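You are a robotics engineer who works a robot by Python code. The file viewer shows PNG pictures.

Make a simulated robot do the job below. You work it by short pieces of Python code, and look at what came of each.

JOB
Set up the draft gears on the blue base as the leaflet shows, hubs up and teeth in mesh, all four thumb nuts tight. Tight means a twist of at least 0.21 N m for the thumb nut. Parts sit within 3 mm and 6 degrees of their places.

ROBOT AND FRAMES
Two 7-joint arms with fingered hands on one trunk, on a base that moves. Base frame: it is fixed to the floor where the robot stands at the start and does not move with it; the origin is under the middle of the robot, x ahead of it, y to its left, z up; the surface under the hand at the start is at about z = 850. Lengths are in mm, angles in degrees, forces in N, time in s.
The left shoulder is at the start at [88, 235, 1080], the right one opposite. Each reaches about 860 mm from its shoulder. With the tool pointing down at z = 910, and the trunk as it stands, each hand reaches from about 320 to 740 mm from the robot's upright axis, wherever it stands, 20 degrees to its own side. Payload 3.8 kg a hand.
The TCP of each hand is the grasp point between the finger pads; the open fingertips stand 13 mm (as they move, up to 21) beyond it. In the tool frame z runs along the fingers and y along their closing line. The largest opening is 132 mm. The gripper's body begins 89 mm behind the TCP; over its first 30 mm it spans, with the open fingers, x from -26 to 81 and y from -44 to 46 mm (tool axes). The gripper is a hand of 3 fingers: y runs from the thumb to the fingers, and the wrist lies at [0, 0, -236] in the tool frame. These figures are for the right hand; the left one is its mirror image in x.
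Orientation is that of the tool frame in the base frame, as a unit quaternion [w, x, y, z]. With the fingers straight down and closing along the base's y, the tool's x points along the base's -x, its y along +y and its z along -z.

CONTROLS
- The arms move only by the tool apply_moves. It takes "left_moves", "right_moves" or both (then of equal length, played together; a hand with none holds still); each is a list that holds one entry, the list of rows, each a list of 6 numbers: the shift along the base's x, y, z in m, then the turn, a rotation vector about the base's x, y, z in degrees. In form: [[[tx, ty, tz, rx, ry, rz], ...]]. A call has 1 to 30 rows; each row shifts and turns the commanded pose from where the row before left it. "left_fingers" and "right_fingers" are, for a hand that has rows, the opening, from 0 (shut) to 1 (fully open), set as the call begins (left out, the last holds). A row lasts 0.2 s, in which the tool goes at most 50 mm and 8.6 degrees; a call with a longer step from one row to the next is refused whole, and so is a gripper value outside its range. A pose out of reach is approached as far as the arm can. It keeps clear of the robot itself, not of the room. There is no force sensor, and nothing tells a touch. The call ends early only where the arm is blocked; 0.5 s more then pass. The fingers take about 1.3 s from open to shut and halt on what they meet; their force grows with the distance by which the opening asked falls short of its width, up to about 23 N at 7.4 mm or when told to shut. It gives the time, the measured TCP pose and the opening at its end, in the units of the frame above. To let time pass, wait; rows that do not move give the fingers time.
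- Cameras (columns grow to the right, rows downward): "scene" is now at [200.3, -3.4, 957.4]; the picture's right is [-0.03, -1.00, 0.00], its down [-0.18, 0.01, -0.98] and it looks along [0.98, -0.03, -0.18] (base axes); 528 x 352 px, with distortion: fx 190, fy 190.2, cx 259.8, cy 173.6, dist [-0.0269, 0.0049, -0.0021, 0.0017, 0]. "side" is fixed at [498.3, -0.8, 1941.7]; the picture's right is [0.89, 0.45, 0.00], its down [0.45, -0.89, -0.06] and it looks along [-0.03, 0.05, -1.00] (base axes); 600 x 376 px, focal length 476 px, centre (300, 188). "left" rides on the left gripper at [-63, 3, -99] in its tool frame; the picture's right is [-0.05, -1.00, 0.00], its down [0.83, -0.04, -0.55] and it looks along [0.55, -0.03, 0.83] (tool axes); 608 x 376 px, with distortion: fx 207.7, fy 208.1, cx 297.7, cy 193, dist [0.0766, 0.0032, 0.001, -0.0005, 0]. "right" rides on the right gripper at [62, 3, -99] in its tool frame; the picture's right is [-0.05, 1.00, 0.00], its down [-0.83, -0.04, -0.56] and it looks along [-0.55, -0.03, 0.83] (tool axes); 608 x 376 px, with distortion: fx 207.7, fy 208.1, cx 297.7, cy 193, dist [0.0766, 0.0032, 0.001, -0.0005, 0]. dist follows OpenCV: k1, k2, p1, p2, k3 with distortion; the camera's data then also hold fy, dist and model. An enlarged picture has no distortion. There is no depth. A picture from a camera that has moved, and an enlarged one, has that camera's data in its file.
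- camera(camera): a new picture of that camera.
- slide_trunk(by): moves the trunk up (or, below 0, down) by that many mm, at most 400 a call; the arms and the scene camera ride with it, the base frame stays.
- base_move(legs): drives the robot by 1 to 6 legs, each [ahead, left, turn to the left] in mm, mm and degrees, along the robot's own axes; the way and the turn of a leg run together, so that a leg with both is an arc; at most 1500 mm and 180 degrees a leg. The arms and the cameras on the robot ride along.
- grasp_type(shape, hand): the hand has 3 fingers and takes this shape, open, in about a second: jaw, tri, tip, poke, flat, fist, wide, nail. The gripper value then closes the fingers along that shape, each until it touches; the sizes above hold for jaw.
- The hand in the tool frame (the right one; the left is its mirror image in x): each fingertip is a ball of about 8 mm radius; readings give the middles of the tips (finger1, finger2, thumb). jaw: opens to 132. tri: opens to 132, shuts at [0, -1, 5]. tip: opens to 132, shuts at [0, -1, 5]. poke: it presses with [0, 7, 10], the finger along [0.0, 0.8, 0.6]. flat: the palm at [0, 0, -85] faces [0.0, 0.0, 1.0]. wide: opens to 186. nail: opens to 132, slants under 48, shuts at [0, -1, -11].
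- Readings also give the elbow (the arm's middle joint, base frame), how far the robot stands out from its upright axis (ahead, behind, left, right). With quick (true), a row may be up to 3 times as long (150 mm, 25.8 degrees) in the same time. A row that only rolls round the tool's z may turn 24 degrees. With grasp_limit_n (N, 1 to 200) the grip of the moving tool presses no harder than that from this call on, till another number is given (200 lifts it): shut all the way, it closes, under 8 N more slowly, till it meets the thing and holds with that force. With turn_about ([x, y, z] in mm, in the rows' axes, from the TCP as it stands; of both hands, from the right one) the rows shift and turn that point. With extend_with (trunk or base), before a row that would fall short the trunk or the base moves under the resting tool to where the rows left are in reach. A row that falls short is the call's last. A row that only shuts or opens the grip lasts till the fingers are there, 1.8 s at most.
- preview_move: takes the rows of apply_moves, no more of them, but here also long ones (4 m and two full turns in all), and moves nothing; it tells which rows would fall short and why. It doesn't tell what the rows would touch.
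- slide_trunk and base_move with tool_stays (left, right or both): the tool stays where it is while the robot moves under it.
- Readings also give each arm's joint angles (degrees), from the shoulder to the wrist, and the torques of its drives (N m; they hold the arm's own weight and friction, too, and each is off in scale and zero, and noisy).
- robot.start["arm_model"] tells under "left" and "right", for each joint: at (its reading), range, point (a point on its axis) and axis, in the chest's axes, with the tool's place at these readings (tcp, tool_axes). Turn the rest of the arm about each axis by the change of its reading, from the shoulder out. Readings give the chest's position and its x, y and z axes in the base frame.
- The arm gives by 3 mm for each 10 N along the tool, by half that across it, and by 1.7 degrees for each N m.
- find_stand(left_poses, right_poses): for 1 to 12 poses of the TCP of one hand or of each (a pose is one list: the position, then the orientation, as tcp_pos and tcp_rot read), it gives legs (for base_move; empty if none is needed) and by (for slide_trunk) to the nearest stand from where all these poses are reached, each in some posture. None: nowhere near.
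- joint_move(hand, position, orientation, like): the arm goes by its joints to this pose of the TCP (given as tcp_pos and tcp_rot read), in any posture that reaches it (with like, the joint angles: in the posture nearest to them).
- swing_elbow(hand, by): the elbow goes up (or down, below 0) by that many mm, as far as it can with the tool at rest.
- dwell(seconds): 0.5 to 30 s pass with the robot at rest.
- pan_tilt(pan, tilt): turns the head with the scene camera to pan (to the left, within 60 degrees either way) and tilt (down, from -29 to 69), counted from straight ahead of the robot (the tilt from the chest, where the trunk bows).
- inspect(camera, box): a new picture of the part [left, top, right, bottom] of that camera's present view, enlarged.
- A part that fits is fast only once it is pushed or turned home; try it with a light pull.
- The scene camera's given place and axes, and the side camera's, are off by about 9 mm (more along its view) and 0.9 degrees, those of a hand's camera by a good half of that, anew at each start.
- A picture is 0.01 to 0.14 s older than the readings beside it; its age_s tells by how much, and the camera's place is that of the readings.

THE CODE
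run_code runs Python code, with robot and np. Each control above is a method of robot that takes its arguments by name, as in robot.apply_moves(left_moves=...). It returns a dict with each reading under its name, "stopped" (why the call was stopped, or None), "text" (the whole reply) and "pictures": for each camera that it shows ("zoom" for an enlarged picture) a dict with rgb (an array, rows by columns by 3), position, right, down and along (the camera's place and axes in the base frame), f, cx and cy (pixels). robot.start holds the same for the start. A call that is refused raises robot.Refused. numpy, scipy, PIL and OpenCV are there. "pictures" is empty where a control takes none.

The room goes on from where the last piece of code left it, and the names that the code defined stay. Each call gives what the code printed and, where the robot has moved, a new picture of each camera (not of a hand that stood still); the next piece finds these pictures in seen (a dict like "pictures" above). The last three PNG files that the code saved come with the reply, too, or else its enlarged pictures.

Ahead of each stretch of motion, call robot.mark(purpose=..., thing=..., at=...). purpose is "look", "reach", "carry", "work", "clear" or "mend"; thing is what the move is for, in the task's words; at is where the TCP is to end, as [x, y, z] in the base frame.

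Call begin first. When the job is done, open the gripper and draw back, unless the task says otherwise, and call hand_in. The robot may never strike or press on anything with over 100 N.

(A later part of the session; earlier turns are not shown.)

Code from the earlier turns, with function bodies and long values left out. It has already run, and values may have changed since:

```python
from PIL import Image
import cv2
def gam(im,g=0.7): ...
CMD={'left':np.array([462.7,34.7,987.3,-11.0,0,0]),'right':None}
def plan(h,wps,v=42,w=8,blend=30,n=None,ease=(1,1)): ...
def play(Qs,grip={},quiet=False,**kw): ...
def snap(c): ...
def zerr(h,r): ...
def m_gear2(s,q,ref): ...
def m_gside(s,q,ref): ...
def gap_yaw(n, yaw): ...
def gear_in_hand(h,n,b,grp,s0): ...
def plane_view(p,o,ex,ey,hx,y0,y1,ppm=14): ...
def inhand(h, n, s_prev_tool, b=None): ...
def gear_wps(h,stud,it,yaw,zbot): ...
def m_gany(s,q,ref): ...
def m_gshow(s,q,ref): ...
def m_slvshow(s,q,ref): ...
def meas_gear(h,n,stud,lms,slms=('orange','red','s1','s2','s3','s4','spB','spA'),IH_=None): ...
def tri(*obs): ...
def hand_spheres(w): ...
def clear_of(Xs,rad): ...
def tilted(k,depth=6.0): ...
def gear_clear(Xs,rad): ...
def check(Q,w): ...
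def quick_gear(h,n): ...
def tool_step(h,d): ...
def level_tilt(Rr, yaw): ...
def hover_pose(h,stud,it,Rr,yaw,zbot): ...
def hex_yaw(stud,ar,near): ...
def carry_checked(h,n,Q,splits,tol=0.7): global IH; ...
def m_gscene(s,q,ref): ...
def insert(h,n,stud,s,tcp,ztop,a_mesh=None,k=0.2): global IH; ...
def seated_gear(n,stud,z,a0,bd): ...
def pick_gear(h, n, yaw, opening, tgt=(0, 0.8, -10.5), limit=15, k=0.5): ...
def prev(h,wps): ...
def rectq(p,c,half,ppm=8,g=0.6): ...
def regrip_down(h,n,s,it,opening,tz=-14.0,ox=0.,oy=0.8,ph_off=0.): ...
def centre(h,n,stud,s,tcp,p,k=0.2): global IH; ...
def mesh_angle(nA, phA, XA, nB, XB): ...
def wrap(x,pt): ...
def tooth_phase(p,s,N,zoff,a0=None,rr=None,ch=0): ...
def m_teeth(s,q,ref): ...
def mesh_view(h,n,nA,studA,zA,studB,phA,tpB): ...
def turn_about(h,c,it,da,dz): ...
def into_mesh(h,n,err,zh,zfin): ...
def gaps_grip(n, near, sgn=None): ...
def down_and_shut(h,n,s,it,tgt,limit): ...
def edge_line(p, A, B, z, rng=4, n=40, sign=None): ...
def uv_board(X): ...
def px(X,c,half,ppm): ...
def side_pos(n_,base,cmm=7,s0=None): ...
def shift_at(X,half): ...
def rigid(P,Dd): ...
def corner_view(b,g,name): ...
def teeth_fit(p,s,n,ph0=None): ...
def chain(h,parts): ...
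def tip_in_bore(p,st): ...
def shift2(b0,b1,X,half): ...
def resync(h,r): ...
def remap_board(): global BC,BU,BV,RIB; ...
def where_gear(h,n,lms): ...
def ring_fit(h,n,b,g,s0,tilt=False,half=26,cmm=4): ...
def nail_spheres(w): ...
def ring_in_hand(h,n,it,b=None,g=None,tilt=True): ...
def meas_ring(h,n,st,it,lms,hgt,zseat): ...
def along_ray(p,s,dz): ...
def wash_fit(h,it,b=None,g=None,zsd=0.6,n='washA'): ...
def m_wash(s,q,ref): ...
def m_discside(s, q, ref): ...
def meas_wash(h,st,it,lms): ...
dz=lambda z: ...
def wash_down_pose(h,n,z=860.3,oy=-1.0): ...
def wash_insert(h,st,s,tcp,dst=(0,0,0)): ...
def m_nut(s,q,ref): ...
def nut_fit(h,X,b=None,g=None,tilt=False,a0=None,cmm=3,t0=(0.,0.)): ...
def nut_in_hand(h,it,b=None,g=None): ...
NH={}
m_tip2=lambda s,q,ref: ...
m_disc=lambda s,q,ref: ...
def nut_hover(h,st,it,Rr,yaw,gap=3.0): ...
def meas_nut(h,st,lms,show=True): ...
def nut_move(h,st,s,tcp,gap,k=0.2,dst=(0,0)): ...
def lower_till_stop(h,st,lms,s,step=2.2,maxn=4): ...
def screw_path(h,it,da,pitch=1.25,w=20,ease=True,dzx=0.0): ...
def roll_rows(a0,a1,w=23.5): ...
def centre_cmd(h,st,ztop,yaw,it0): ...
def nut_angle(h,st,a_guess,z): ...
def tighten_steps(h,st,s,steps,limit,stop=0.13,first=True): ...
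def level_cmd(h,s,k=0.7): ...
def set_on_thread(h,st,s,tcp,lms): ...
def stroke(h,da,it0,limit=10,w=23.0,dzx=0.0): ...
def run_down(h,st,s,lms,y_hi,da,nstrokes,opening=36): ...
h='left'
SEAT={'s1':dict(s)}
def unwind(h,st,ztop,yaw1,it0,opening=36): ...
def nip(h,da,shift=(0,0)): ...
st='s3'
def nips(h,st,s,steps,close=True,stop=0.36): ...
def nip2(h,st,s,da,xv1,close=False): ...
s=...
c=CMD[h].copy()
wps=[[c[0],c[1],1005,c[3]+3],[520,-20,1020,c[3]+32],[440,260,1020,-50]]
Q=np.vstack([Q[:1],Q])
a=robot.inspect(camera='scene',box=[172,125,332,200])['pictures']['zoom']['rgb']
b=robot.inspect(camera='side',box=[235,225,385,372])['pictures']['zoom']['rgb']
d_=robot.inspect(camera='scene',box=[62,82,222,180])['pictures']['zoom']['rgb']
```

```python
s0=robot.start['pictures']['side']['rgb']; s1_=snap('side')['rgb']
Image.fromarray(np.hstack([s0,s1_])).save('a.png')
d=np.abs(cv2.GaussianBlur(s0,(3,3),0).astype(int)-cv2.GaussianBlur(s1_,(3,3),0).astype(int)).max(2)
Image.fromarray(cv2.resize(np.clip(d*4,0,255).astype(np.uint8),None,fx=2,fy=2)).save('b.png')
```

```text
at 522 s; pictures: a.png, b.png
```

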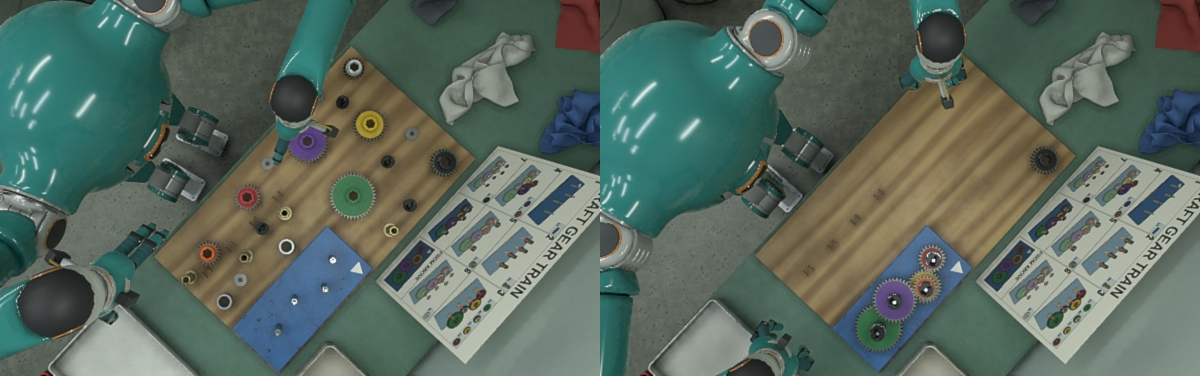

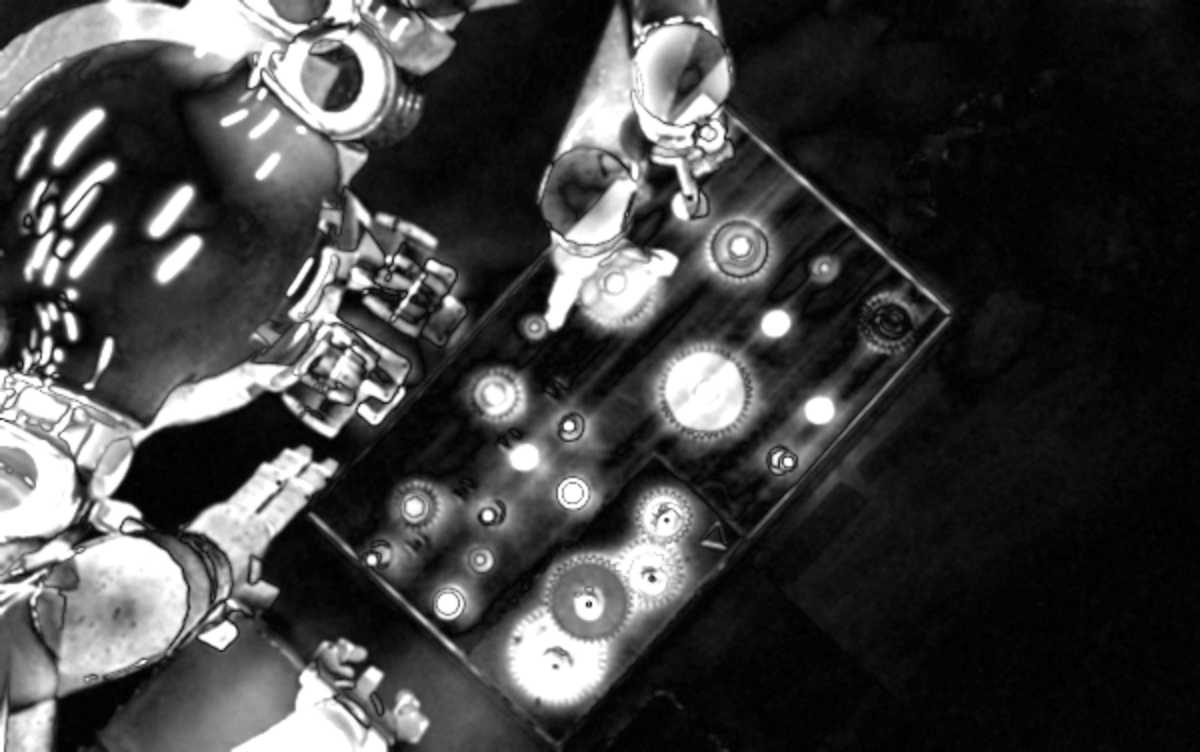

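Request:
hand_in()

```text
Handed in.
```

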